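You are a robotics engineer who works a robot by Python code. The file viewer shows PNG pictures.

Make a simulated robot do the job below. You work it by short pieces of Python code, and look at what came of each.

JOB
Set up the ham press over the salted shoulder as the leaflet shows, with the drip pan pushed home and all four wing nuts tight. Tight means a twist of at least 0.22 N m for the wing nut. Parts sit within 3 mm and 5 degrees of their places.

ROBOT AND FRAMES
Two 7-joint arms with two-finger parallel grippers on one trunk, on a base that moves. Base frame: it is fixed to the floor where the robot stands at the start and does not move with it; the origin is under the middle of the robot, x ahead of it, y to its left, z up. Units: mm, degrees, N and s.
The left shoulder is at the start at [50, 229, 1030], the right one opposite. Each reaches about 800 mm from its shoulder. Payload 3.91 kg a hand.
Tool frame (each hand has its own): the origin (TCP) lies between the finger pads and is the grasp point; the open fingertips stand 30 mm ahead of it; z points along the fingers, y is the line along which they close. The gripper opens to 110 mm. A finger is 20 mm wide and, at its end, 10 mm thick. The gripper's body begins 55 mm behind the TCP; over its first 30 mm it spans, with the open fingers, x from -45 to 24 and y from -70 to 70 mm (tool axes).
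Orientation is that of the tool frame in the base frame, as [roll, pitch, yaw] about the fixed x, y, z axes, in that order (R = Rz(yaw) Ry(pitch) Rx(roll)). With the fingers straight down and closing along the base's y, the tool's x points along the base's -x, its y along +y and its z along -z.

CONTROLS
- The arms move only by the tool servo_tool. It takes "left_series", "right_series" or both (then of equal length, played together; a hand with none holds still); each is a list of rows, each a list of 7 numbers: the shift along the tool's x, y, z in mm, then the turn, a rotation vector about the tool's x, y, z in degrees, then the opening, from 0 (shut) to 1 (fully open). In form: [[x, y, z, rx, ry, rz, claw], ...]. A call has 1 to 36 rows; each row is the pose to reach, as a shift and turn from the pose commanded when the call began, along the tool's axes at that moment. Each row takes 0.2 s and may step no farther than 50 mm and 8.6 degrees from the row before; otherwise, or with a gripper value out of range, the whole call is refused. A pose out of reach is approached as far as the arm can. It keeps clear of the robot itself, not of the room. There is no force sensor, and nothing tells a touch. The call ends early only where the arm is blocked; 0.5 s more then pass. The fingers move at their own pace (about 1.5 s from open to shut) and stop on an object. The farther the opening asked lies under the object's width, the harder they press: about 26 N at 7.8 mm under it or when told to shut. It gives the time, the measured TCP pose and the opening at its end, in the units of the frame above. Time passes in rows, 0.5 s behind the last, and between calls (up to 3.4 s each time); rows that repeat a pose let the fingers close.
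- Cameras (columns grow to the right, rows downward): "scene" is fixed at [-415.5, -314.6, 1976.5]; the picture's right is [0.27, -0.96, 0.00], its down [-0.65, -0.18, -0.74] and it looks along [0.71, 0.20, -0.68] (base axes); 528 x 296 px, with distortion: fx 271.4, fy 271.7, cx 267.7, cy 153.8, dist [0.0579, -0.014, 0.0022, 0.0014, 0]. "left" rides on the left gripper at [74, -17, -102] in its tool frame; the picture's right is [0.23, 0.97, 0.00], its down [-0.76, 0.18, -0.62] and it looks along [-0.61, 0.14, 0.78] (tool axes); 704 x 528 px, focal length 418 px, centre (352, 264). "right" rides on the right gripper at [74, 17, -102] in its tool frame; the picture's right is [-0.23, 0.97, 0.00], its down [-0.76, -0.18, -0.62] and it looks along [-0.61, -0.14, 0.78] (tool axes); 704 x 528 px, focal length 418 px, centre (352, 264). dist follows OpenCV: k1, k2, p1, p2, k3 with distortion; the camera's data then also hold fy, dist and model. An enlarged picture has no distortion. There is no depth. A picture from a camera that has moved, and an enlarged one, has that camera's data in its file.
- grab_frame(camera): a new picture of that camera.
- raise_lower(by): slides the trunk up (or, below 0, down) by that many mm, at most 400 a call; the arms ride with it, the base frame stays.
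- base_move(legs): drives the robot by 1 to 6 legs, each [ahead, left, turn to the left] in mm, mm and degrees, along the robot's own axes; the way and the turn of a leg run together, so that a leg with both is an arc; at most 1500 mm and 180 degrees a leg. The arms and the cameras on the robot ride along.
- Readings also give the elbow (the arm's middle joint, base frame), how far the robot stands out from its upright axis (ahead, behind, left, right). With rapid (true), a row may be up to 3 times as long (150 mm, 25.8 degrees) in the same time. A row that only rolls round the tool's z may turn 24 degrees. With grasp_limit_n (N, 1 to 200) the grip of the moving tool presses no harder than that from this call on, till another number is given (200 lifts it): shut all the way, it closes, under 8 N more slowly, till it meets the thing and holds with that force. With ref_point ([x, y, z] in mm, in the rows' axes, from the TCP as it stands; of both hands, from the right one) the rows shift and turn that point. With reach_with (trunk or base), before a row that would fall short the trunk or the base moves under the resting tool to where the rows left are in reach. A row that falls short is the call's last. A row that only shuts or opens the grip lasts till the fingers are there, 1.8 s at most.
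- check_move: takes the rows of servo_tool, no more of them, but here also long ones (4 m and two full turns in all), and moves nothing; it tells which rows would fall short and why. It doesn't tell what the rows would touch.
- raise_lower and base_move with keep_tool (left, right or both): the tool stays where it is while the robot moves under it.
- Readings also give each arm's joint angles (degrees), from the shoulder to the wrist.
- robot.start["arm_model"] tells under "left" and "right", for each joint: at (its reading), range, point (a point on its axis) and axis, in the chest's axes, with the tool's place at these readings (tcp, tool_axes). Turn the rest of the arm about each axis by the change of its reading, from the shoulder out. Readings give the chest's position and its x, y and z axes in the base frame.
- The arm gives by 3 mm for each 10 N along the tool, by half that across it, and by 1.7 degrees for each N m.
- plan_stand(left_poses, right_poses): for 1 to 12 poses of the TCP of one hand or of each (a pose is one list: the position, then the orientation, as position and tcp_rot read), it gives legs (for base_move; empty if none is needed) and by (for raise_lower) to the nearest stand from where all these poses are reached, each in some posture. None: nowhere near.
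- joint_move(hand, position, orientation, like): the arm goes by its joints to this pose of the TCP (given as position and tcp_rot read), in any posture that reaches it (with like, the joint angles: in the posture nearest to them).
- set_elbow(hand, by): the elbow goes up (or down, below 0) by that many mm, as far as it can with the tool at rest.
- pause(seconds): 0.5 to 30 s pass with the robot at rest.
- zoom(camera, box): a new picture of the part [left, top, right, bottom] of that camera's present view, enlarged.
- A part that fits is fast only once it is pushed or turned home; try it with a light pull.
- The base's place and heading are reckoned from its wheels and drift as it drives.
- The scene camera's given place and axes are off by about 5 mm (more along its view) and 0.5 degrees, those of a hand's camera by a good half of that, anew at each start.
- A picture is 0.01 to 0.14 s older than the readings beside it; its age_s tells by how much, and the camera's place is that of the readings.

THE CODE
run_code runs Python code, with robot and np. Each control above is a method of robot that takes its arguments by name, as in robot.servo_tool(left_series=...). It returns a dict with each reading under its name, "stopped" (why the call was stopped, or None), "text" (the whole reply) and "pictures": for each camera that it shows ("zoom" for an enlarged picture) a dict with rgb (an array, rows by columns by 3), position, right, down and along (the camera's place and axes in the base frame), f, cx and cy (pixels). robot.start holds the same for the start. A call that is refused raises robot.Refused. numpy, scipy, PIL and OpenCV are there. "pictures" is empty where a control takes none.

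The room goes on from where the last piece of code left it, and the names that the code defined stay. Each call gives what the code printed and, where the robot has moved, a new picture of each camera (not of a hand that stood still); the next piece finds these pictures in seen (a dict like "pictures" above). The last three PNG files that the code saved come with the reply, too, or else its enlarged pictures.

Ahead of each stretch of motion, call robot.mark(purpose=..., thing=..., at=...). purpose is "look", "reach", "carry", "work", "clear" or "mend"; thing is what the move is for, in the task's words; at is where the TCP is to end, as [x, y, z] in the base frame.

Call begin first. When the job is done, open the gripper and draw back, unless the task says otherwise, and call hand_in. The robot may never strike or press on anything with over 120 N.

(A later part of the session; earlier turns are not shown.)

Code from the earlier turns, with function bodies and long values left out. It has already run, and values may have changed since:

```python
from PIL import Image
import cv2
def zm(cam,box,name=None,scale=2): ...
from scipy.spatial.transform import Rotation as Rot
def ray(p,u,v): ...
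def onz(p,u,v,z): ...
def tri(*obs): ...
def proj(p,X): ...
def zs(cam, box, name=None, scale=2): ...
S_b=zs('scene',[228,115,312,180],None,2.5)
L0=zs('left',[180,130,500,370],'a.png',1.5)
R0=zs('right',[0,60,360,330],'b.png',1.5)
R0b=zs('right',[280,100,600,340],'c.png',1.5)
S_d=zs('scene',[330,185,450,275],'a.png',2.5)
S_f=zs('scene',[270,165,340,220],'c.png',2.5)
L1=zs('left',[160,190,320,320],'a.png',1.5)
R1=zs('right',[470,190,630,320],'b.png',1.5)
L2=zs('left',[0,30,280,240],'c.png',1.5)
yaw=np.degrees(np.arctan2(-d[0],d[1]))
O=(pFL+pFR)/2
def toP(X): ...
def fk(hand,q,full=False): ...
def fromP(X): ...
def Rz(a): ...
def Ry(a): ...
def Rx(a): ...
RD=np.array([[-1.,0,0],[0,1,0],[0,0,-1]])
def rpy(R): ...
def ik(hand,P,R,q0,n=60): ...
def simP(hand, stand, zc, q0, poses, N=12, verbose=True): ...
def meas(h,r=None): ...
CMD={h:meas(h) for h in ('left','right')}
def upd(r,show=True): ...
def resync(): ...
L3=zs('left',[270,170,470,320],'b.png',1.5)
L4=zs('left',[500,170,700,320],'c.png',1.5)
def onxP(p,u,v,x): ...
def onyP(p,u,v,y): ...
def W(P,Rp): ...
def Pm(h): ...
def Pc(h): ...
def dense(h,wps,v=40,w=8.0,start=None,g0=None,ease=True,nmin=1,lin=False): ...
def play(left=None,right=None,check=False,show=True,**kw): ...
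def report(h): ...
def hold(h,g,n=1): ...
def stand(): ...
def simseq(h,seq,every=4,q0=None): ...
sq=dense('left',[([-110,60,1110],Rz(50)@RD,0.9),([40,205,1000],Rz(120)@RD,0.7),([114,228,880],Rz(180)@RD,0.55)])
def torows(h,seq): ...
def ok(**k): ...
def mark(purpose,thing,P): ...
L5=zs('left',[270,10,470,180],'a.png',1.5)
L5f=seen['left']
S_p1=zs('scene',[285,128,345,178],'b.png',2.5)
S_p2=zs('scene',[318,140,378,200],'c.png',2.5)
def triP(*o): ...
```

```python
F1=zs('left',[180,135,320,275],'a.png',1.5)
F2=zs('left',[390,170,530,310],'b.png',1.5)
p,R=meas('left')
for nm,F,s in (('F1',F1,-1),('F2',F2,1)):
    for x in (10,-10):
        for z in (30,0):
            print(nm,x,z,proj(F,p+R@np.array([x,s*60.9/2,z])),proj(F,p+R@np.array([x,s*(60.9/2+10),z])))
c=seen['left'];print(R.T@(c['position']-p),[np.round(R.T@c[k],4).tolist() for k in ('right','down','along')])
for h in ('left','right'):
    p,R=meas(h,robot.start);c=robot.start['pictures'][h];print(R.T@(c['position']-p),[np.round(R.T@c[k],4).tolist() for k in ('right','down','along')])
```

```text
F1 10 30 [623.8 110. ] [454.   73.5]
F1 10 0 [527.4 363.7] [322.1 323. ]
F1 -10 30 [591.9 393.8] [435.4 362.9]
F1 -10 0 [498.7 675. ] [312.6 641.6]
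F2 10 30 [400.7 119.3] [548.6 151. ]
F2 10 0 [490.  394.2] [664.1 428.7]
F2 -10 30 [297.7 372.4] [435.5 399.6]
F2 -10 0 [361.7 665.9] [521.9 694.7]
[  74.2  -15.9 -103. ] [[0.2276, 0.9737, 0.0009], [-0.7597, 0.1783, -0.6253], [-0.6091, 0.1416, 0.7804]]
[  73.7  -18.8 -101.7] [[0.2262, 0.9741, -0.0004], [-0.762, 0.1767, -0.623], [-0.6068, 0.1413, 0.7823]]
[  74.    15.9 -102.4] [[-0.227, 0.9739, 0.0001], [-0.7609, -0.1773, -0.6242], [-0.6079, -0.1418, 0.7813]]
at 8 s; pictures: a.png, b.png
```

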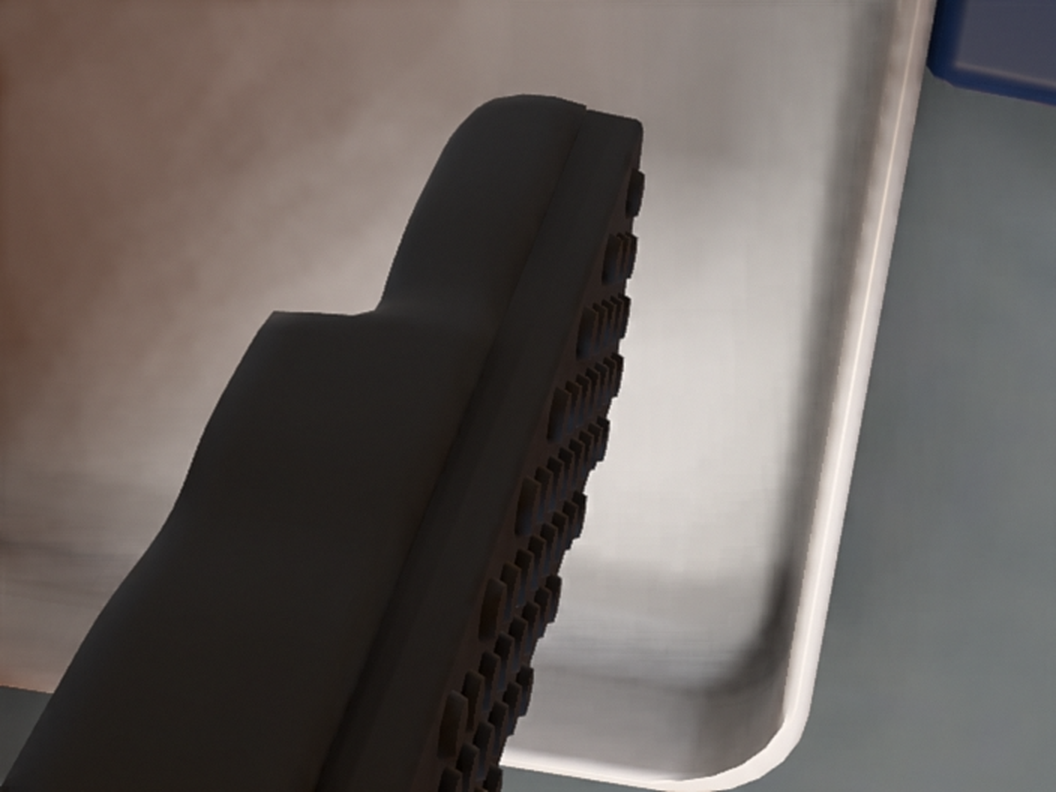

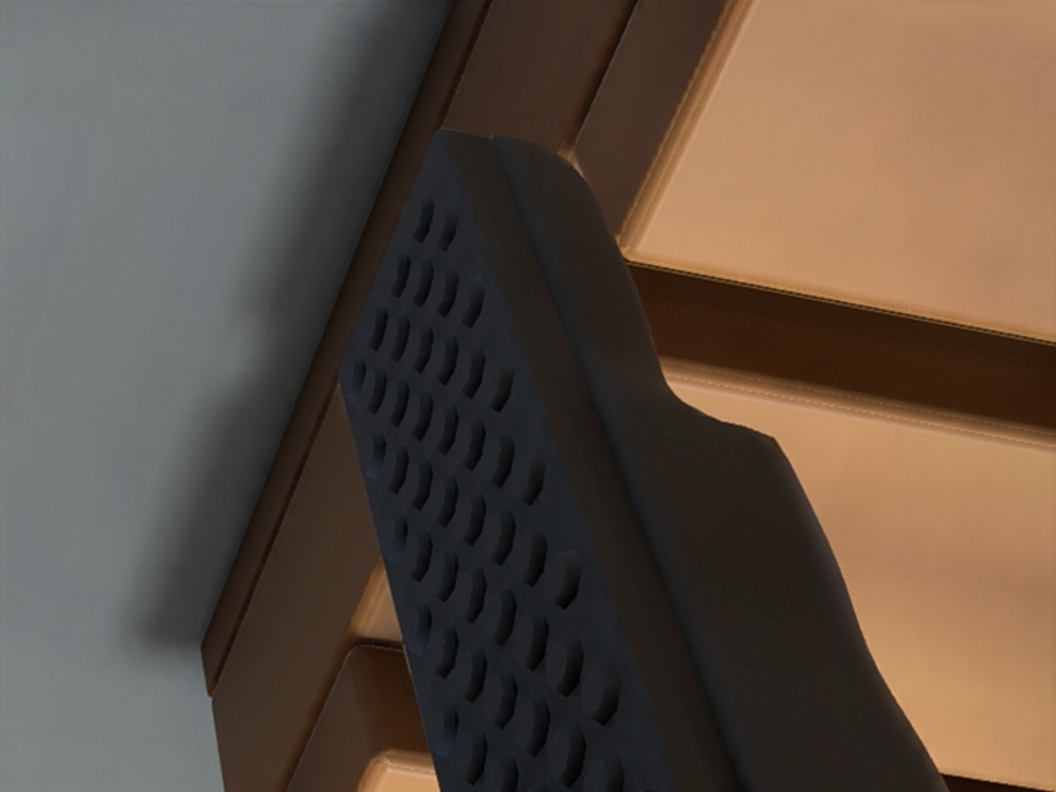

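```python
L6=zs('left',[470,0,670,150],'a.png',1.5)
L7=zs('left',[380,240,520,350],'b.png',1.5)
S_h=zs('scene',[255,150,315,195],'c.png',2.5)
```

```text
at 8 s; pictures: a.png, b.png, c.png
```

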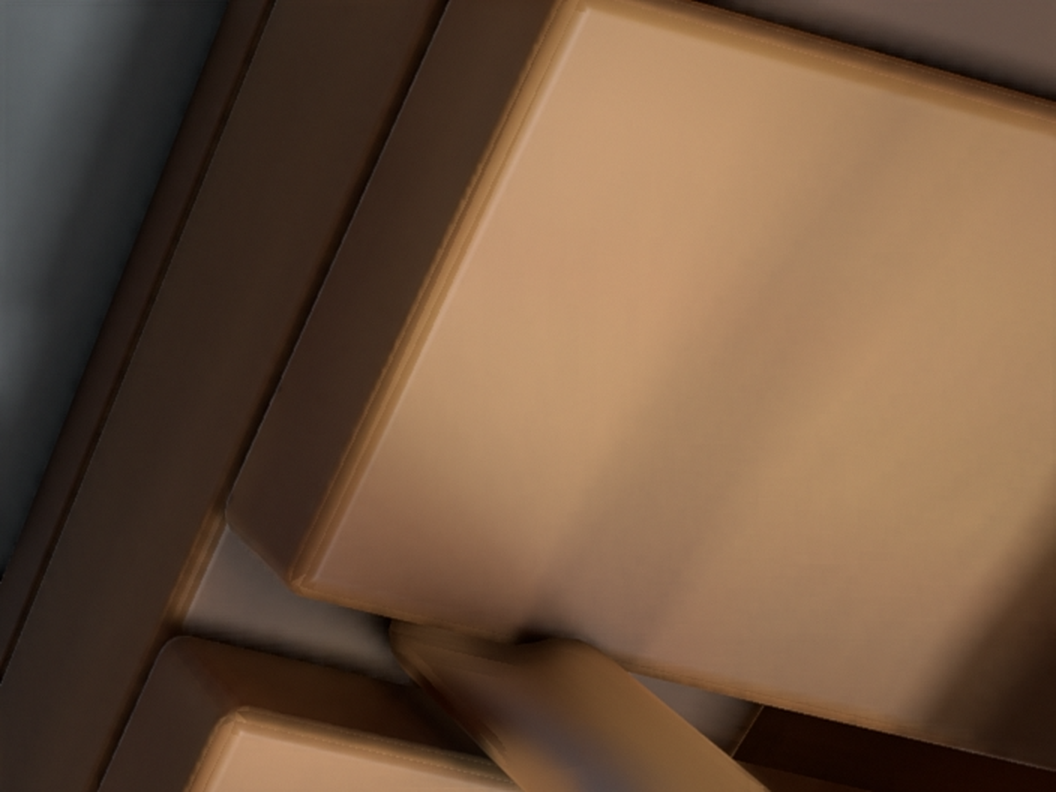

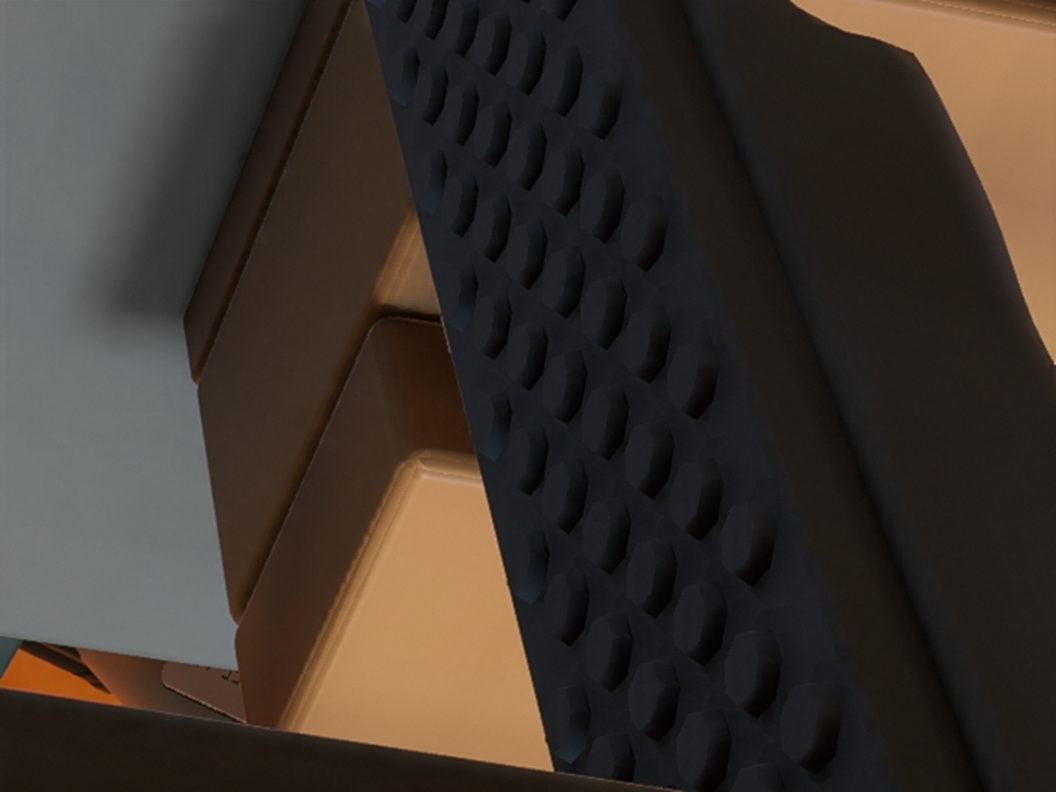

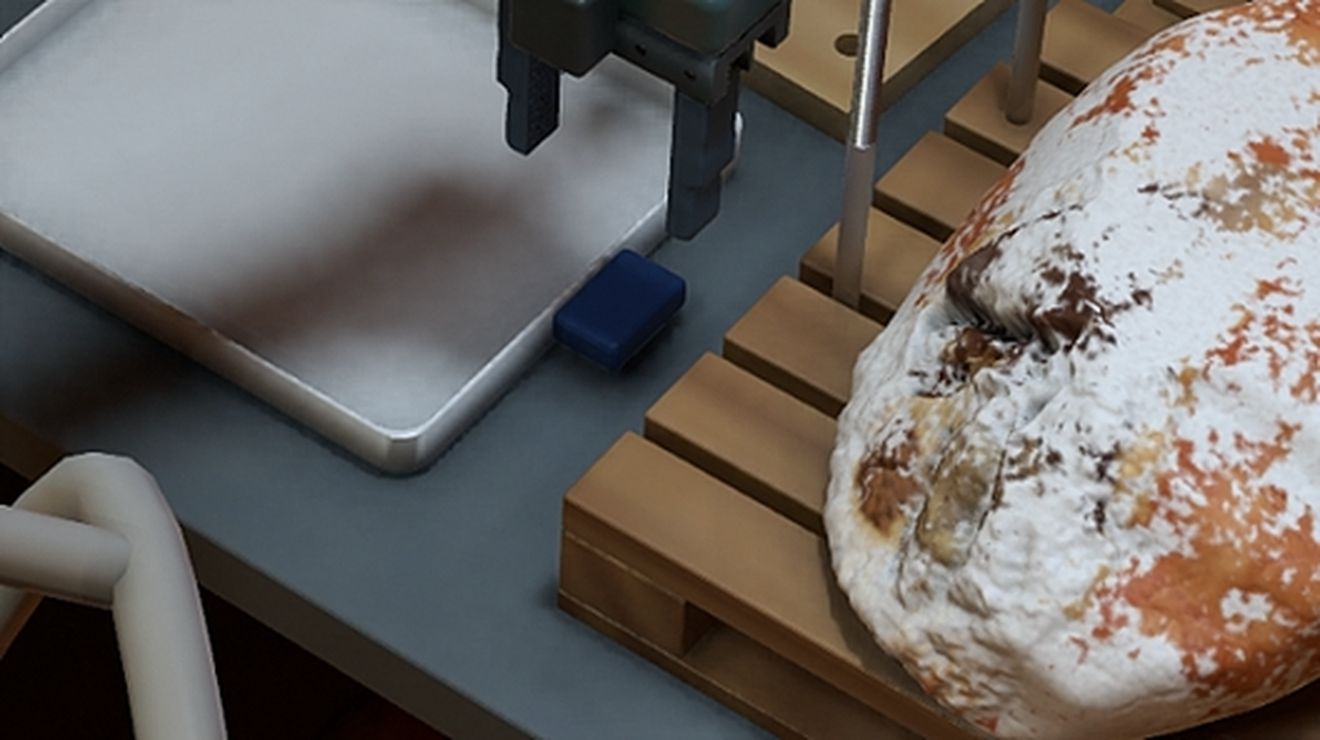

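```python
from scipy.optimize import least_squares
def Rcam(p): 
    M=np.array([p['right'],p['down'],p['along']]).T;u,s,vt=np.linalg.svd(M);return u@vt
def BA(obs,cons=(),ref=0,prior=None,verbose=True,stand_sig=(5,5,0.5),init=None):
    """obs: (name,pic,cam,stand,u,v,sigma_px). cons: list of fn(pts dict in P)->residual list"""
    names=sorted({o[0] for o in obs});cams=sorted({o[2] for o in obs});stands=sorted({o[3] for o in obs}-{ref})
    vk=lambda o:(o[2],)+tuple(np.round(o[1]['position'],1))+tuple(np.round(o[1]['along'],4))
    views=sorted({vk(o) for o in obs if o[2]!='scene'})
    X0=[]
    for n in names:
        oo=[o for o in obs if o[0]==n]
        if init and n in init: X0.append(fromP(init[n]))
        elif len({vk(o) for o in oo})>1: X0.append(tri(*[(o[1],o[4],o[5]) for o in oo])[0])
        else: X0.append(onz(oo[0][1],oo[0][4],oo[0][5],800))
    nN,nC,nS,nV=len(names),len(cams),len(stands),len(views)
    x0=np.r_[np.ravel(X0),np.zeros(6*nC+3*nS+6*nV)]
    pre=[(names.index(o[0]),cams.index(o[2]),stands.index(o[3]) if o[3]!=ref else -1,views.index(vk(o)) if o[2]!='scene' else -1,Rcam(o[1]),np.array(o[1]['position'],float),o[1]['f'],o[1]['cx'],o[1]['cy'],o[4],o[5],o[6]) for o in obs]
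    I=np.array([p[:4] for p in pre]);RC=np.array([p[4] for p in pre]);PC=np.array([p[5] for p in pre]);K=np.array([p[6:] for p in pre],float)
    c0=fromP([200,0,0])
    def un(x):
        a=3*nN;b=a+6*nC;c=b+3*nS
        return x[:a].reshape(-1,3),x[a:b].reshape(-1,6),x[b:c].reshape(-1,3),x[c:].reshape(-1,6)
    def res(x):
        X,C,S,V=un(x);S1=np.r_[S,np.zeros((1,3))];V1=np.r_[V,np.zeros((1,6))]
        s=S1[I[:,2]];Y=X[I[:,0]]-c0;a=np.radians(s[:,2])
        Y=np.c_[np.cos(a)*Y[:,0]-np.sin(a)*Y[:,1]+s[:,0],np.sin(a)*Y[:,0]+np.cos(a)*Y[:,1]+s[:,1],Y[:,2]]+c0
        e=C[I[:,1]]+V1[I[:,3]]
        Yc=np.einsum('nji,nj->ni',RC,Y-PC)-e[:,:3]
        Yc=Rot.from_rotvec(-np.radians(e[:,3:])).apply(Yc)
        r=[(np.c_[K[:,1]+K[:,0]*Yc[:,0]/Yc[:,2]-K[:,3],K[:,2]+K[:,0]*Yc[:,1]/Yc[:,2]-K[:,4]]/K[:,5:6]).ravel()]
        for i,c in enumerate(cams):
            if prior and c in prior: r.append(prior[c][1]@(C[i]-prior[c][0]))
            else: r.append(C[i]/(np.array([4,4,8,.4,.4,.4]) if c=='scene' else np.array([2,2,3,.25,.25,.25])))
        r.append((S/np.array(stand_sig)).ravel());r.append((V/np.array([.6,.6,.6,.07,.07,.07])).ravel())
        if cons:
            XP=(X-O)@Rz(-yaw).T;d=dict(zip(names,XP))
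            for f in cons: r.append(np.atleast_1d(f(d)))
        return np.concatenate(r)
    s=least_squares(res,x0,x_scale='jac');X,C,S,V=un(s.x);cov=np.linalg.pinv(s.jac.T@s.jac);sd=un(np.sqrt(np.diag(cov)))
    pts={n:toP(X[i]) for i,n in enumerate(names)}
    if verbose:
        print('cost',round(2*s.cost,1),'dof',len(s.fun)-len(s.x))
        for i,n in enumerate(names): print(n,pts[n],sd[0][i])
        for i,c in enumerate(cams): print(c,C[i].round(2).tolist(),sd[1][i].round(2).tolist())
        for i,c in enumerate(stands): print('stand',c,S[i].round(2).tolist(),sd[2][i].round(2).tolist())
        rr=s.fun[:2*len(obs)].reshape(-1,2)
        for o,e in zip(obs,rr):
            if np.abs(e).max()>2.2: print('  out',o[0],o[2],o[4],o[5],e*o[6])
    covC={c:cov[3*nN+6*i:3*nN+6*i+6,3*nN+6*i:3*nN+6*i+6] for i,c in enumerate(cams)}
    return dict(pts=pts,C=dict(zip(cams,C)),S=dict(zip(stands,S)),covC=covC,V=dict(zip(views,V)))
OBS=[]
def ob(name,*l):
    for pic,cam,st,u,v,sg in l: OBS.append((name,pic,cam,st,u,v,sg))
l,rr_,sc='left','right','scene'
ob('FLt',(L2,l,0,1007,686,2.5),(L4,l,1,367,265,2.5),(S_h,sc,0,564,496,2))
ob('FLb',(L2,l,0,1033,607,2.5),(L4,l,1,286,149,2.5),(L7,l,1,183,318,5),(S_h,sc,0,557,604,2))
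ob('FLm',(L2,l,0,1018,659,2.5),(L4,l,1,339,230,2.5),(L7,l,1,236,625,6),(S_h,sc,0,562,533,2))
ob('s1b',(L1,l,0,617,256,3),(L4,l,1,335,387,2.5),(L7,l,1,413,452,6),(S_h,sc,0,631,431,2))
ob('s3f',(L1,l,0,505,421,3),(R1,rr_,0,532,410,3),(F2,l,1,618,255,7),(S_h,sc,0,724,335,2))
ob('s3b',(L1,l,0,437,522,3),(R1,rr_,0,463,540,3),(L6,l,1,237,708,6),(S_h,sc,0,786,275,2))
ob('s4f',(L1,l,0,423,546,3),(R1,rr_,0,441,571,3),(L6,l,1,294,588,6),(S_h,sc,0,801,262,2))
ob('s2b',(L1,l,0,524,394,3),(R1,rr_,0,552,378,3),(S_h,sc,0,709,351,2))
ob('FRt',(R0b,rr_,0,138,187,2.5),(L3,l,1,314,357,2.5),(S_f,sc,0,1008,608,2))
ob('FRb',(R0b,rr_,0,147,125,2.5),(L3,l,1,320,239,2.5),(L2,l,0,85,62,2.5),(S_f,sc,0,989,695,2))
ob('slotRb',(R0b,rr_,0,284,154,2.5),(L3,l,1,506,246,2.5),(L2,l,0,250,176,2.5),(S_f,sc,0,874,610,2))
ob('slotRt',(R0b,rr_,0,285,191,2.5),(L3,l,1,510,307,2.5),(L2,l,0,197,204,2.5),(S_f,sc,0,882,564,2))
ob('slotLb',(L2,l,0,901,549,2.5),(S_h,sc,0,684,657,2))
ob('slotLt',(L2,l,0,885,590,2.5),(S_h,sc,0,687,602,2))
ob('tabFO',(L5,l,1,537,680,8),(L4,l,1,400,465,3),(L1,l,0,703,420,4))
ob('white',(L2,l,0,172,528,4),(R0b,rr_,0,398,438,4),(L3,l,1,711,625,4),(S_h,sc,0,1247,606,3))
ob('b1hL',(R0,rr_,0,794,268,1.5),(L3,l,1,101,358,1.5))
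ob('b1hR',(R0,rr_,0,84,191,1.5),(S_d,sc,0,755,530,1.5))
ob('b2hR',(R0,rr_,0,181,630,1.5),(S_d,sc,0,923,272,1.5))
ob('b2hL',(R0,rr_,0,719,601,1.5),(S_p2,sc,0,855,717,1.5))
ob('tabFL',(L0,l,0,1010,507,2.5),(S_b,sc,0,153,548,2.5))
def same(k,ns,s=0.3): return lambda d:[(d[n][k]-d[ns[0]][k])/s for n in ns[1:]]
CONS=[same(2,['FLt','s1b','s3f','s3b','s4f','s2b','FRt']),same(2,['FLb','FRb','tabFL'],.5),same(2,['FLm','slotRt','slotLt'],.5),same(2,['slotRb','slotLb'],.5),same(2,['b1hL','b1hR','b2hR','b2hL']),
 same(0,['FLt','FLm','FLb'],.6),same(1,['FLt','FLm','FLb'],.6),same(0,['FRt','FRb'],.6),same(1,['FRt','FRb'],.6),same(0,['slotRb','slotRt'],.6),same(1,['slotRb','slotRt'],.6),same(0,['slotLb','slotLt'],.6),same(1,['slotLb','slotLt'],.6)]
B=BA(OBS,CONS,ref=1)
```

```text
cost 32.3 dof 93
FLb [  4.1 165.7 762.2] [0.9 0.8 2.5]
FLm [  4.1 164.9 802.2] [0.9 0.8 2.3]
FLt [  4.2 165.  820.1] [0.9 0.8 2.3]
FRb [   5.5 -162.9  762.3] [1.3 1.1 2.5]
FRt [   5.3 -162.7  820.1] [1.2 1.1 2.3]
b1hL [  22.7 -225.9  788.7] [1.8 1.4 3. ]
b1hR [  35.8 -508.8  788.7] [2.5 2.4 3. ]
b2hL [ 208.4 -256.1  788.7] [2.6 1.6 3. ]
b2hR [ 272.5 -531.7  788.7] [3.2 2.8 3. ]
s1b [ 43.1 165.5 820.1] [1.  0.8 2.3]
s2b [ 91.2 165.7 820.1] [1.1 0.9 2.4]
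s3b [139.5 165.9 820.2] [1.1 0.9 2.4]
s3f [100.7 165.6 820.1] [1.  0.9 2.3]
s4f [148.8 165.8 820.1] [1.1 0.9 2.4]
slotLb [  5.4 113.  772.3] [1.1 0.9 2.6]
slotLt [  5.4 113.2 802.1] [1.1 0.9 2.4]
slotRb [   5.6 -110.2  772.3] [1.2 1.  2.6]
slotRt [   5.8 -110.1  802.3] [1.2 1.  2.4]
tabFL [-48.1 547.4 762.2] [2.3 1.9 2.5]
tabFO [102.4 213.3 783.1] [1.2 1.  2.7]
white [ 52.6 -64.7 884.6] [1.8 1.1 2.9]
left [-0.92, 0.89, -1.47, -0.19, -0.0, 0.32] [1.15, 1.56, 1.77, 0.16, 0.13, 0.14]
right [-0.23, 1.58, 4.71, -0.03, -0.04, 0.07] [1.61, 1.66, 1.92, 0.18, 0.16, 0.16]
scene [-1.52, 2.3, -0.11, -0.29, -0.04, -0.0] [3.4, 3.43, 4.1, 0.13, 0.13, 0.16]
stand 0 [-0.28, 0.43, 0.09] [1.5, 1.5, 0.17]
at 8 s; pictures: none, as the robot has not moved
```

```python
def cor(pic,cam,B_=None,st=None):
    B_=B_ or B;e=B_['C'][cam].copy()
    k=(cam,)+tuple(np.round(pic['position'],1))+tuple(np.round(pic['along'],4))
    if k in B_['V']: e=e+B_['V'][k]
    R=Rcam(pic);q=dict(pic);P=np.array(pic['position'])+R@e[:3];R2=R@Rot.from_rotvec(np.radians(e[3:])).as_matrix()
    if st is not None and st in B_['S']:
        s=B_['S'][st];c0=fromP([200,0,0]);P=Rz(-s[2])@(P-c0-np.array([s[0],s[1],0]))+c0;R2=Rz(-s[2])@R2
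    q['position']=P;q['right'],q['down'],q['along']=R2.T;return q
def oz(p,u,v,z): return toP(onz(p,u,v,z))
c5=cor(L5,'left');c5f=cor(L5f,'left');c4=cor(L4,'left');c0_=cor(L0,'left',st=0);ch=cor(S_h,'scene',st=0)
z=783
print('tab',[oz(c5,u,v,z) for u,v in [(668,270),(565,670),(385,195),(298,635),(545,694),(320,654),(650,262),(400,200)]])
print('rim',[oz(c5,u,v,z) for u,v in [(398,0),(260,790)]],oz(c5f,0,229,z),oz(c5f,270,273,z))
print('L4 rim',[oz(c4,u,v,z) for u,v in [(620,207),(1056,170),(590,755),(1056,730),(585,235),(465,565)]])
print('L0 rim',[oz(c0_,u,v,z) for u,v in [(470,345),(840,555),(728,688),(850,585),(420,352),(238,585)]])
print('L4 front wall bottom',onxP(c4,1056,133,oz(c4,1056,170,z)[0]))
print('scene corner',oz(ch,403,437,z),onxP(ch,400,474,oz(ch,403,437,z)[0]),'tab',oz(ch,617,347,z),onxP(ch,613,370,oz(ch,617,347,z)[0]))
```

```text
tab [array([145.3, 211.9, 783. ]), array([103.9, 211.1, 783. ]), array([145.8, 239.7, 783. ]), array([101.5, 240.2, 783. ]), array([100.7, 212.5, 783. ]), array([ 99.9, 237.5, 783. ]), array([145.6, 213.8, 783. ]), array([145.7, 238.2, 783. ])]
rim [array([161.5, 241.7, 783. ]), array([ 82.4, 241.2, 783. ])] [ 12.4 411.1 783. ] [ 12.8 256.7 783. ]
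L4 rim [array([ 16.5, 249.9, 783. ]), array([ 14.4, 363.2, 783. ]), array([233.1, 307.1, 783. ]), array([234.2, 456.7, 783. ]), array([ 24.9, 243.1, 783. ]), array([144.3, 242.9, 783. ])]
L0 rim [array([ 15.4, 256.8, 783. ]), array([ 16.1, 482.8, 783. ]), array([128.1, 500.7, 783. ]), array([ 29.1, 501.7, 783. ]), array([ 31.7, 240.3, 783. ]), array([212.8, 240.1, 783. ])]
L4 front wall bottom [ 14.4 374.7 764.8]
scene corner [ 18.5 246.3 783. ] [ 18.5 247.6 762.3] tab [102.1 212.3 783. ] [102.1 213.6 769.9]
at 8 s; pictures: none, as the robot has not moved
```

```python
mark('reach','drip pan',[123,227,799])
sq=dense('left',[([123,227.3,835],Rz(180)@RD,0.47),([123,227.3,800],Rz(180)@RD,0.47)],v=25)
sq+=[(sq[-1][0],sq[-1][1],0.0)]
r=play(left=sq)
```

```text
left P [122.7 227.4 800.6] rpyP [  0.1  -0.1 179.8] grip 32.6 q [  98.   35. -124.   42.  -63.   76.   19.] elbP [-159.  308. 1053.] cmd-meas [ 0.3 -0.1 -0.6] [ 0.1 -0.1  0.2] chest z 1029.5
at 10 s; pictures: scene, left
```

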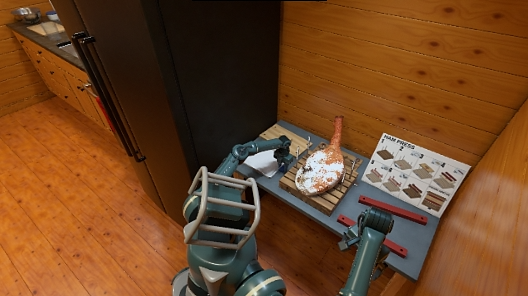

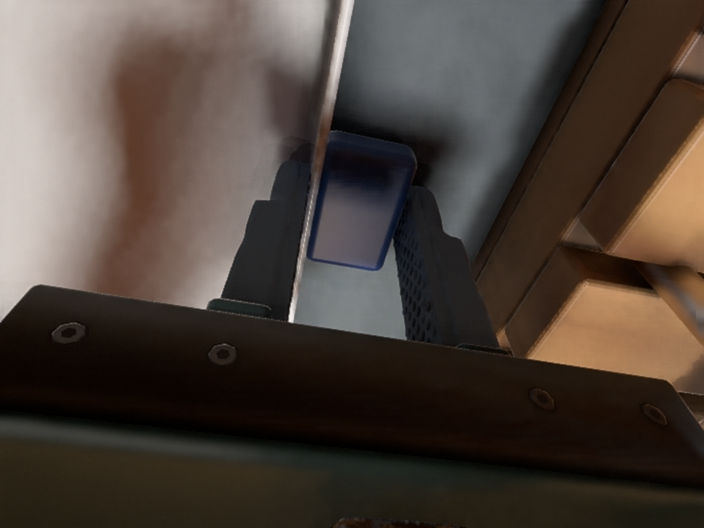

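```python
G1=zs('left',[260,100,460,300],'a.png',1.2)
S_pan0=zs('scene',[228,140,288,185],'b.png',2)
g_pan=Pm('left')
mark('carry','drip pan',[-290,1.5,815])
sq=dense('left',[([121,227.3,812],Rz(180)@RD,0),([95,226,828],Rz(180)@RD,0)],v=14)
r=play(left=sq)
G2=zs('left',[260,100,460,300],None,1.2)
S_pan1=zs('scene',[228,140,288,185],'c.png',2)
```

```text
left P [ 95.8 224.4 826.8] rpyP [  0.3  -0.1 179.9] grip 32.6 q [ 105.   41. -125.   57.  -66.   76.   26.] elbP [-174.  340. 1084.] cmd-meas [-0.8  1.6  1.2] [ 0.3 -0.1  0.1] chest z 1029.5
at 12 s; pictures: scene, left, a.png, b.png, c.png
```

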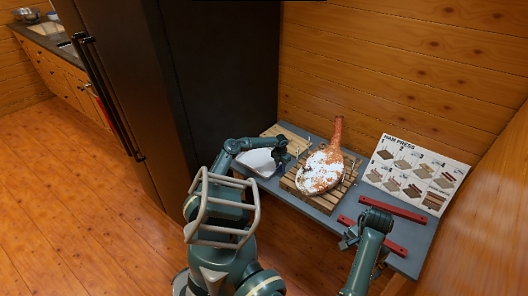

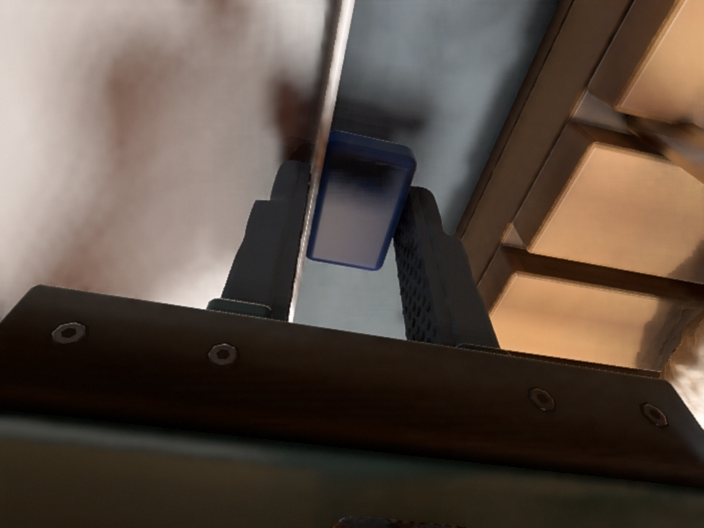

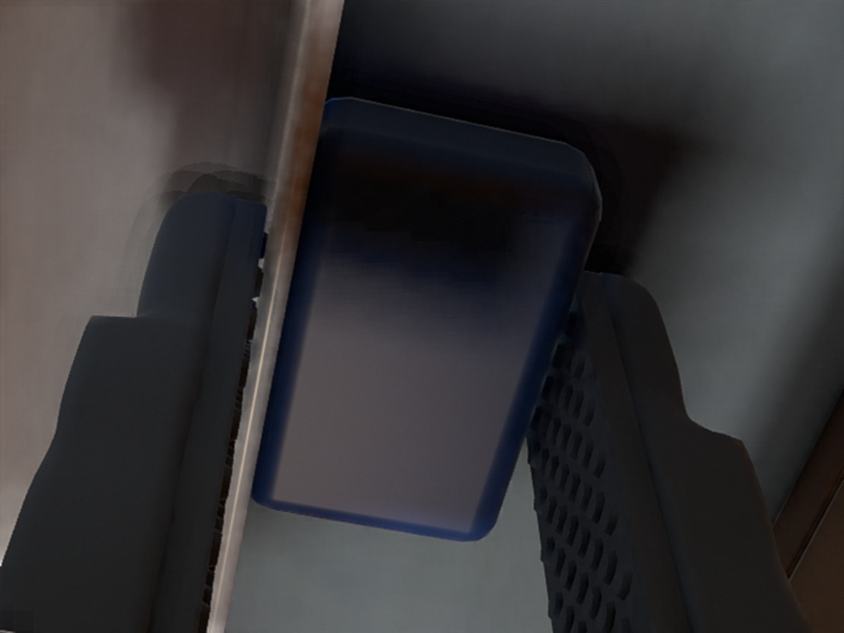

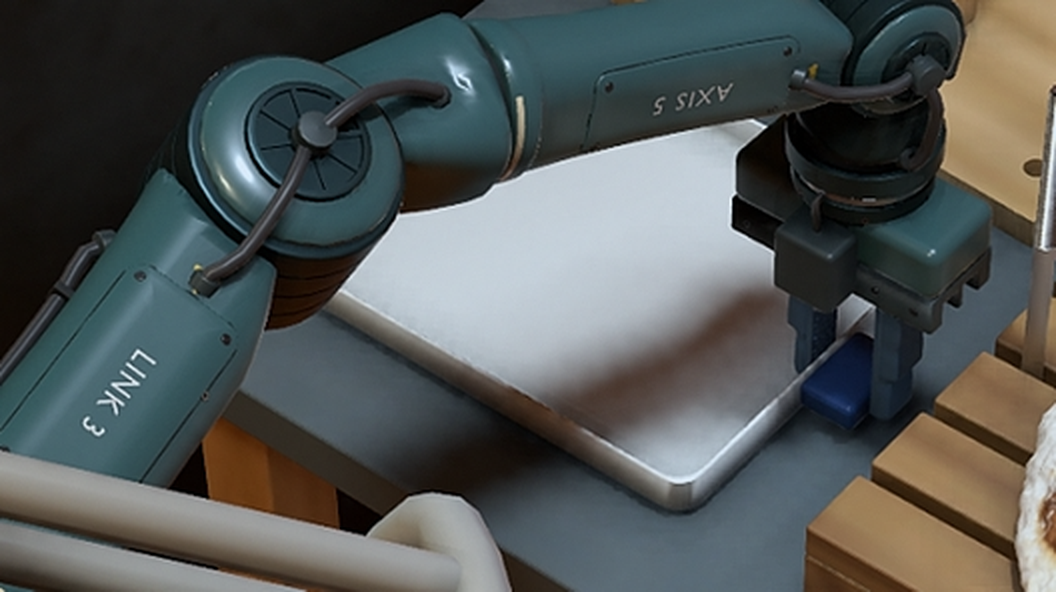

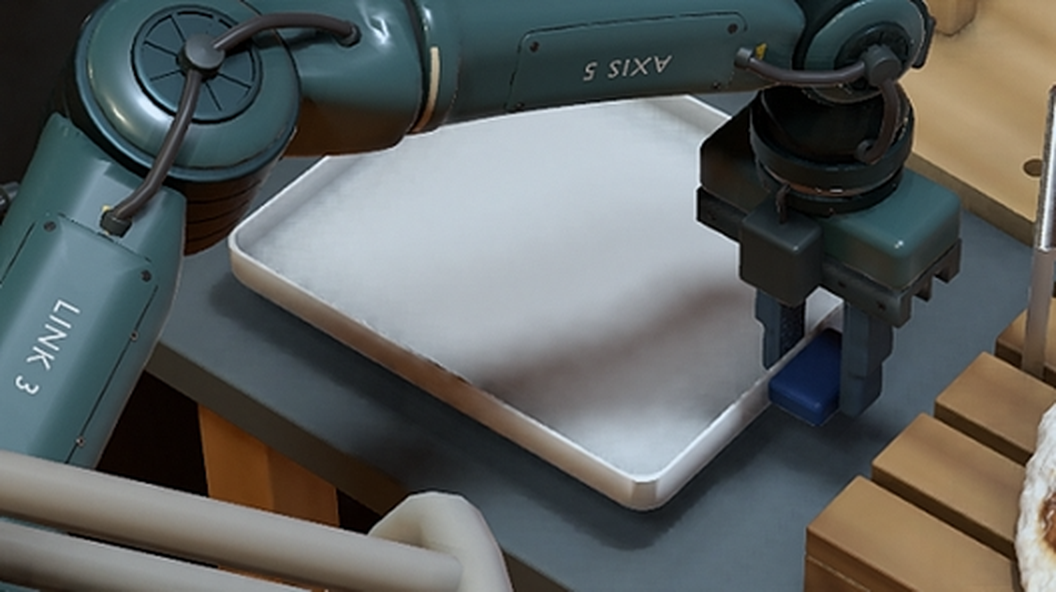

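```python
def panpoly(P,Rp):
    pts=[]
    for cx,cy,a0 in [(97,262,0),(-97,262,90),(-97,25,180),(97,25,270)]:
        for a in np.linspace(a0,a0+90,5): pts.append([cx+12*np.cos(np.radians(a)),cy+12*np.sin(np.radians(a)),0])
    pts=np.array(pts);pts=np.concatenate([np.linspace(pts[i],pts[(i+1)%len(pts)],12) for i in range(len(pts))])
    return P+pts@(Rp@(Rz(180)@RD).T).T
def clr(seq):
    out=[]
    for p,R,g in seq:
        Q=panpoly(toP(p),Rz(-yaw)@R);dx=np.maximum(5-Q[:,0],0);dy=np.maximum(np.abs(Q[:,1]-1)-165,0)
        out.append((np.hypot(dx,dy).min().round(),np.hypot(Q[:,0]+576,Q[:,1]-25).min().round()))
    return np.array(out).T
sq=dense('left',[([-20,215,828],Rz(179)@RD,0),([-160,165,826],Rz(168)@RD,0),([-265,90,822],Rz(140)@RD,0),([-303,25,818],Rz(110)@RD,0),([-282,1.5,816],Rz(90)@RD,0)],v=30,w=6)
print(clr(sq));simseq('left',sq,3);ok(left=sq)
```

```text
[[ 73.  71.  67.  63.  57.  46.  33.  25.  37.  57.  71.  77.  74.  60.
   37.  13.  14.  15.  16.  17.  16.  15.  14.  13.]
 [591. 568. 540. 513. 486. 460. 434. 407. 381. 357. 337. 317. 298. 285.
  277. 271. 267. 265. 266. 272. 281. 293. 302. 307.]]
2 [ 26. 221. 828.] [ 114.   52. -129.   82.  -72.   73.   40.] err 0.0 0.0 elbow [-205.  394. 1101.]
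5 [-60. 206. 828.] [ 121.   60. -132.  106.  -79.   72.   52.] err 0.0 0.0 elbow [-237.  433. 1105.]
8 [-142.  174.  826.] [ 124.   62. -133.  124.  -83.   72.   62.] err 0.0 0.0 elbow [-245.  441. 1108.]
11 [-217.  131.  824.] [ 123.   54. -130.  137.  -86.   68.   67.] err 0.0 0.0 elbow [-225.  411. 1123.]
14 [-270.   83.  822.] [ 119.   41. -124.  141.  -87.   64.   68.] err 0.0 0.0 elbow [-192.  343. 1140.]
17 [-298.   42.  819.] [ 116.   29. -119.  140.  -86.   63.   61.] err 0.0 0.0 elbow [-175.  281. 1145.]
20 [-299.   14.  817.] [ 114.   23. -117.  135.  -85.   63.   45.] err 0.0 0.0 elbow [-170.  250. 1141.]
23 [-282.    1.  816.] [ 113.   23. -116.  131.  -84.   64.   29.] err 0.0 0.0 elbow [-168.  248. 1136.]
24 rows: every row is in reach
at 12 s; pictures: scene
```

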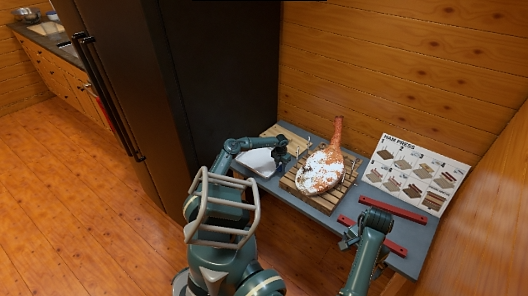

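```python
mark('carry','drip pan',[-282,1.5,816])
r=play(left=sq)
S_pan2=zs('scene',[255,170,345,235],'a.png',2.5)
G3=zs('left',[260,100,460,300],None,1.2)
```

```text
left P [-281.     0.2  815.1] rpyP [ 0.2 -0.  90.4] grip 32.6 q [ 107.   25. -111.  131.  -86.   70.   30.] elbP [-159.  257. 1105.] cmd-meas [-1.   1.3  0.9] [ 0.  -0.2 -0.4] chest z 1028.0
at 17 s; pictures: scene, left, a.png
```

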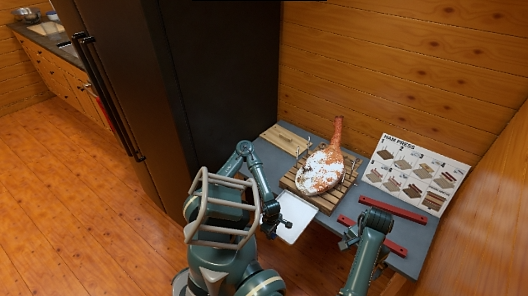

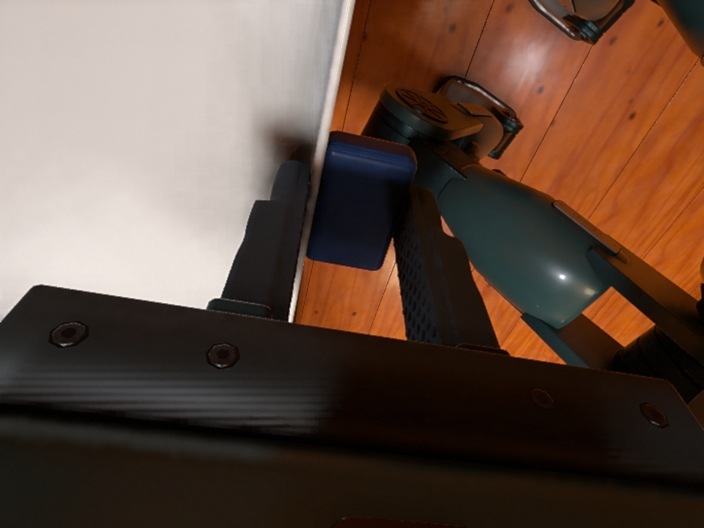

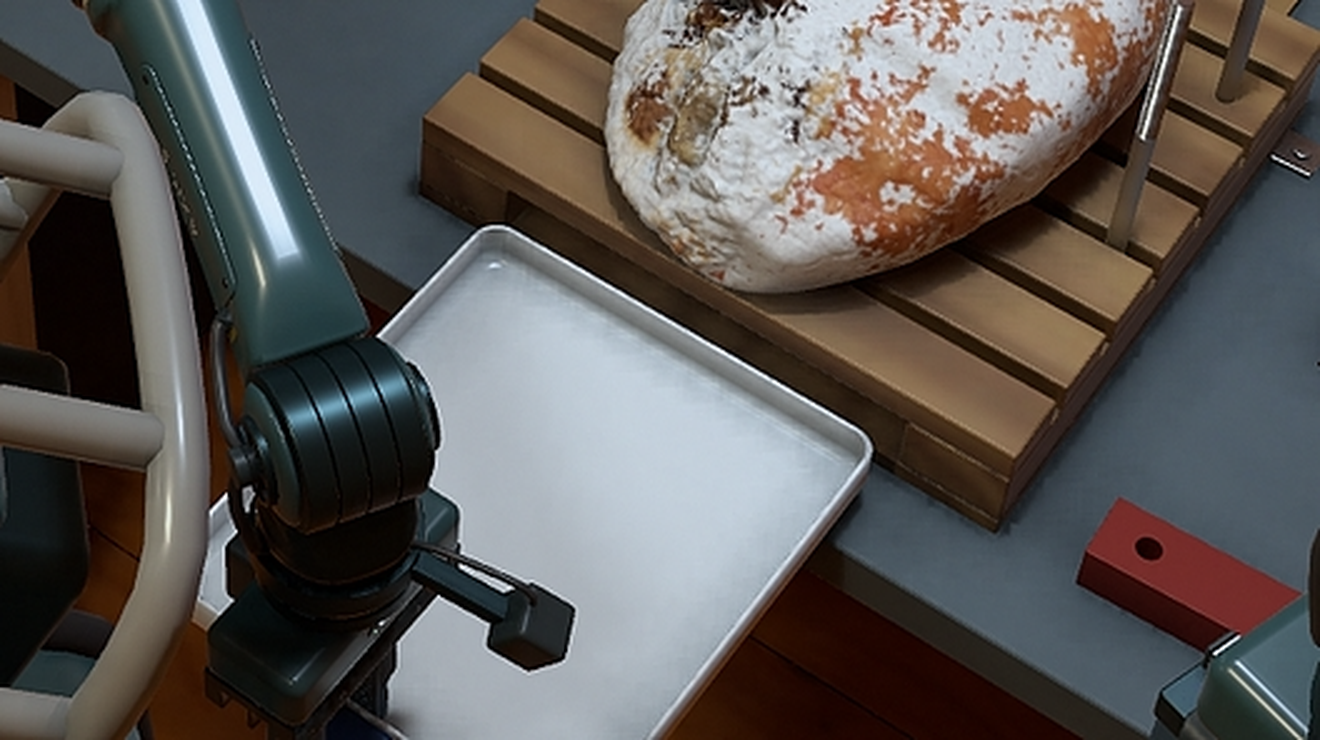

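```python
def draw(pic,polys,name,col=None,closed=True):
    im=pic['rgb'].copy()
    cols=[(0,255,0),(255,0,255),(0,255,255),(255,255,0),(255,0,0),(0,128,255)]
    for i,Q in enumerate(polys):
        uv=np.array([proj(pic,fromP(q)) for q in np.atleast_2d(Q)])
        if len(uv)==1: cv2.drawMarker(im,tuple(int(round(x)) for x in uv[0]),col or cols[i%6],cv2.MARKER_CROSS,14,1)
        else: cv2.polylines(im,[np.round(uv*16).astype(np.int32)],closed,col or cols[i%6],1,cv2.LINE_AA,4)
    Image.fromarray(im).save(name)
Z=cor(zs('scene',[278,180,330,215],None,2.5),'scene',st=0)
P,Rp=Pm('left');Q=panpoly(P,Rp)+Rp@np.array([0,0,17.6])
slot=[[5.4,113,772.3],[5.4,113,802.2],[5.7,-110.1,802.2],[5.7,-110.1,772.3]]
draw(Z,[Q,slot],'a.png')
print(Q[:,0].max(),Q[Q[:,0]>-40][:,1].min(),Q[Q[:,0]>-40][:,1].max(),Q[Q[:,0].argmax()])
Z0=cor(zs('scene',[270,190,322,250],None,2.5),'scene',st=0);draw(Z0,[Q,slot],'b.png')
```

```text
-6.431790405043876 -107.20966467401895 110.92749224674203 [ -6.4 -95.  796.5]
at 17 s; pictures: a.png, b.png
```

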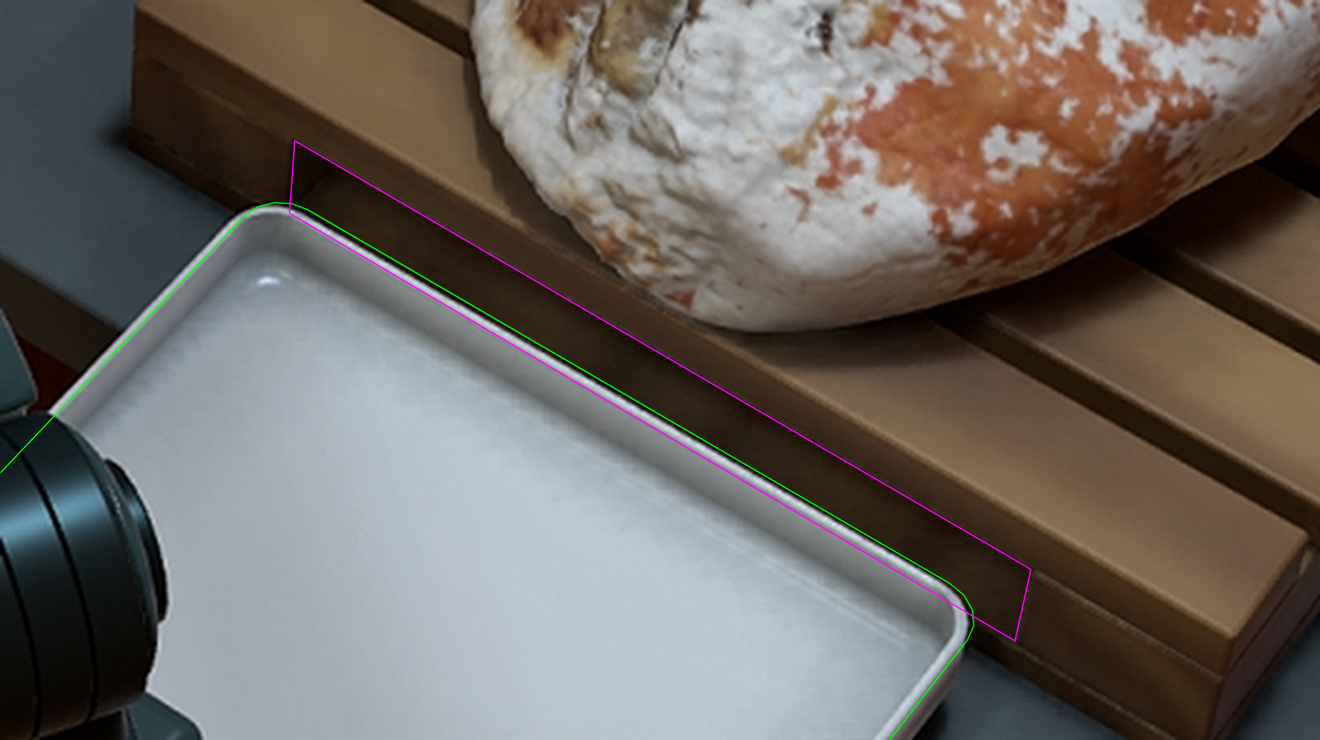

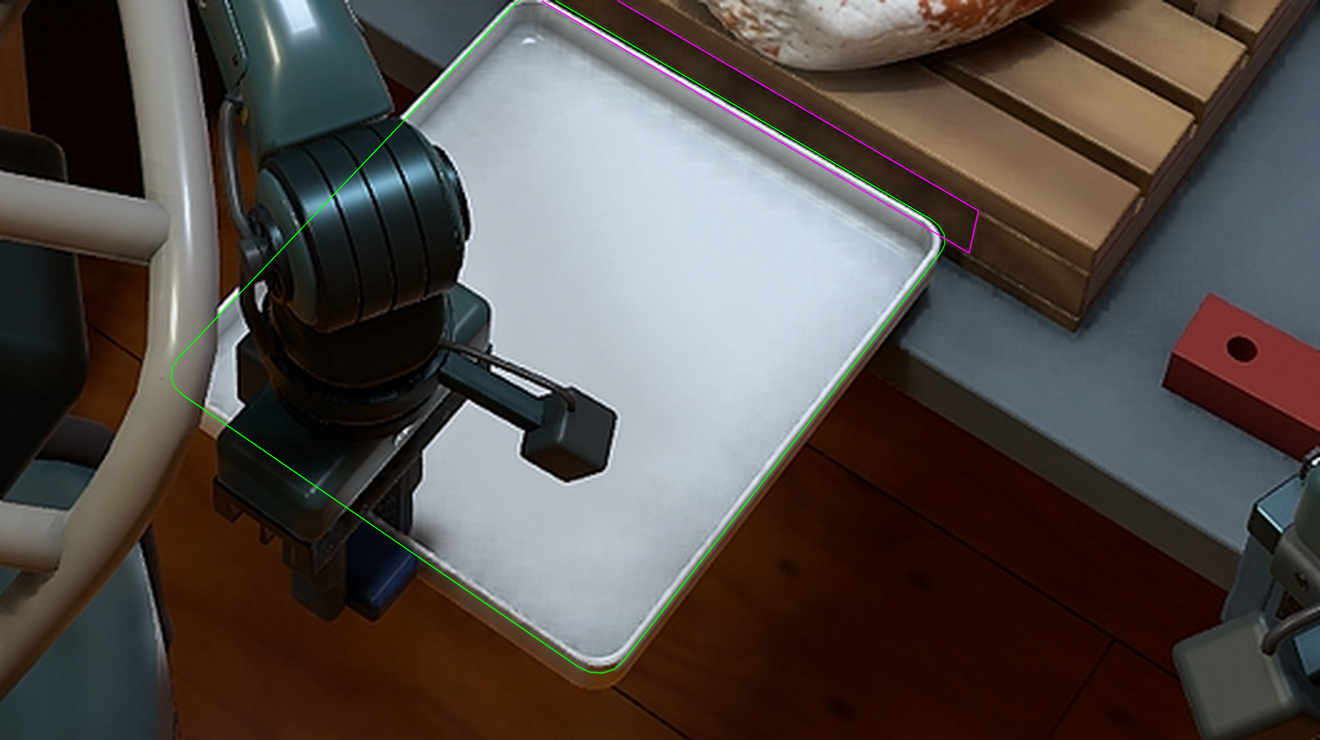

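```python
mark('carry','drip pan',[-56,1.2,811.5])
s1=dense('left',[([-245,0.8,816.5],Rz(90)@RD,0)],v=10,ease=False)
s2=dense('left',[([-110,1.0,815],Rz(90)@RD,0),([-56,1.2,811.8],Rz(90)@RD,0)],v=22,start=s1[-1][:2])
r=play(left=s1+s2)
Z=cor(zs('scene',[270,170,335,220],None,2.5),'scene',st=0)
P,Rp=Pm('left');Q=panpoly(P,Rp)+Rp@np.array([0,0,17.6]);draw(Z,[Q,slot],'a.png')
```

```text
left P [-56.1  -0.1 811.6] rpyP [-0.3  0.  89.9] grip 32.6 q [ 102.   29. -112.   88.  -79.   74.  -16.] elbP [-154.  272. 1078.] cmd-meas [0.1 1.3 0.2] [0.  0.3 0.1] chest z 1028.3
at 20 s; pictures: scene, left, a.png
```

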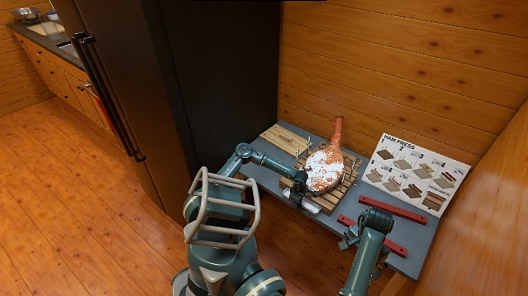

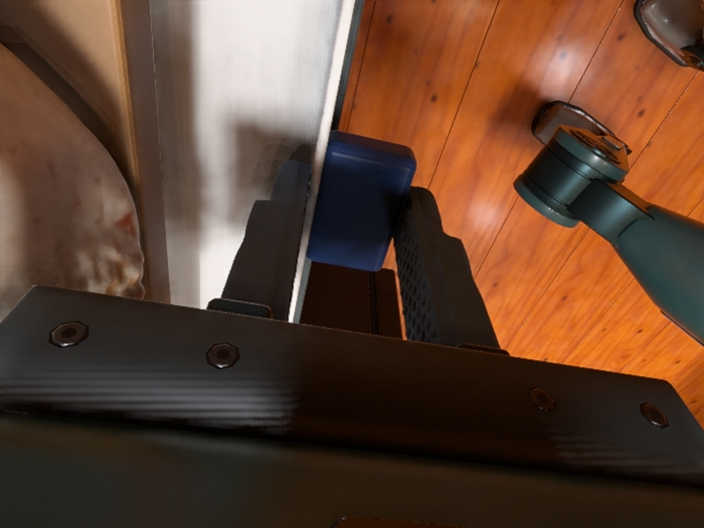

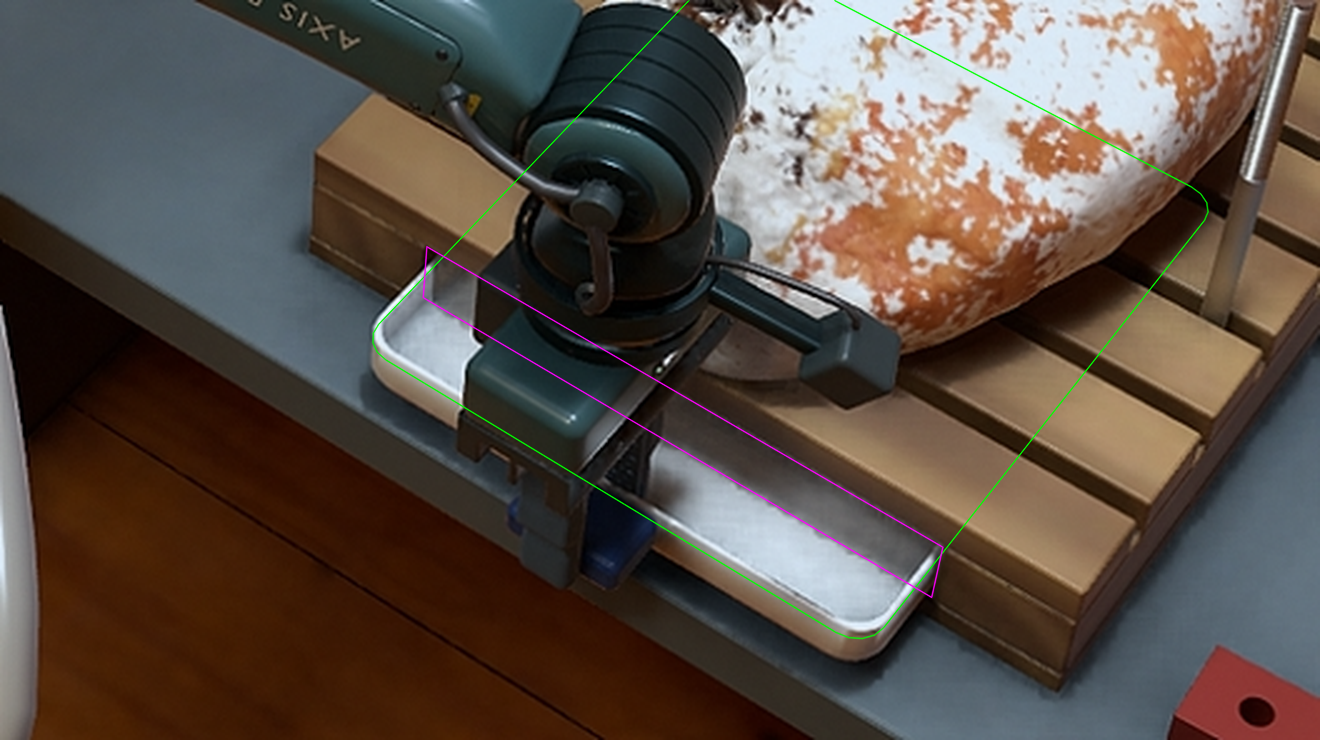

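```python
mark('work','drip pan',[-69,1.5,809])
R90=Rz(90)@RD
sq=hold('left',0.41,1)
sq+=dense('left',[([-58,1.2,832],R90,0.41),([-90,1.5,838],R90,0.55),([-126,1.5,826],R90,0.636),([-127,1.5,809],R90,0.636)],v=20,g0=0.41)
sq+=dense('left',[([-69,1.5,809],R90,0.636)],v=11,start=sq[-1][:2],g0=0.636)
r=play(left=sq)
Z=cor(zs('scene',[280,178,325,212],'a.png',2.5),'scene',st=0)
```

```text
left P [-69.3  -0.6 809.1] rpyP [-0.2  0.3 89.9] grip 69.2 q [ 101.   30. -112.   92.  -80.   74.  -14.] elbP [-158.  276. 1077.] cmd-meas [ 0.3  2.1 -0.1] [0.3 0.2 0.1] chest z 1030.2
at 24 s; pictures: scene, left, a.png
```

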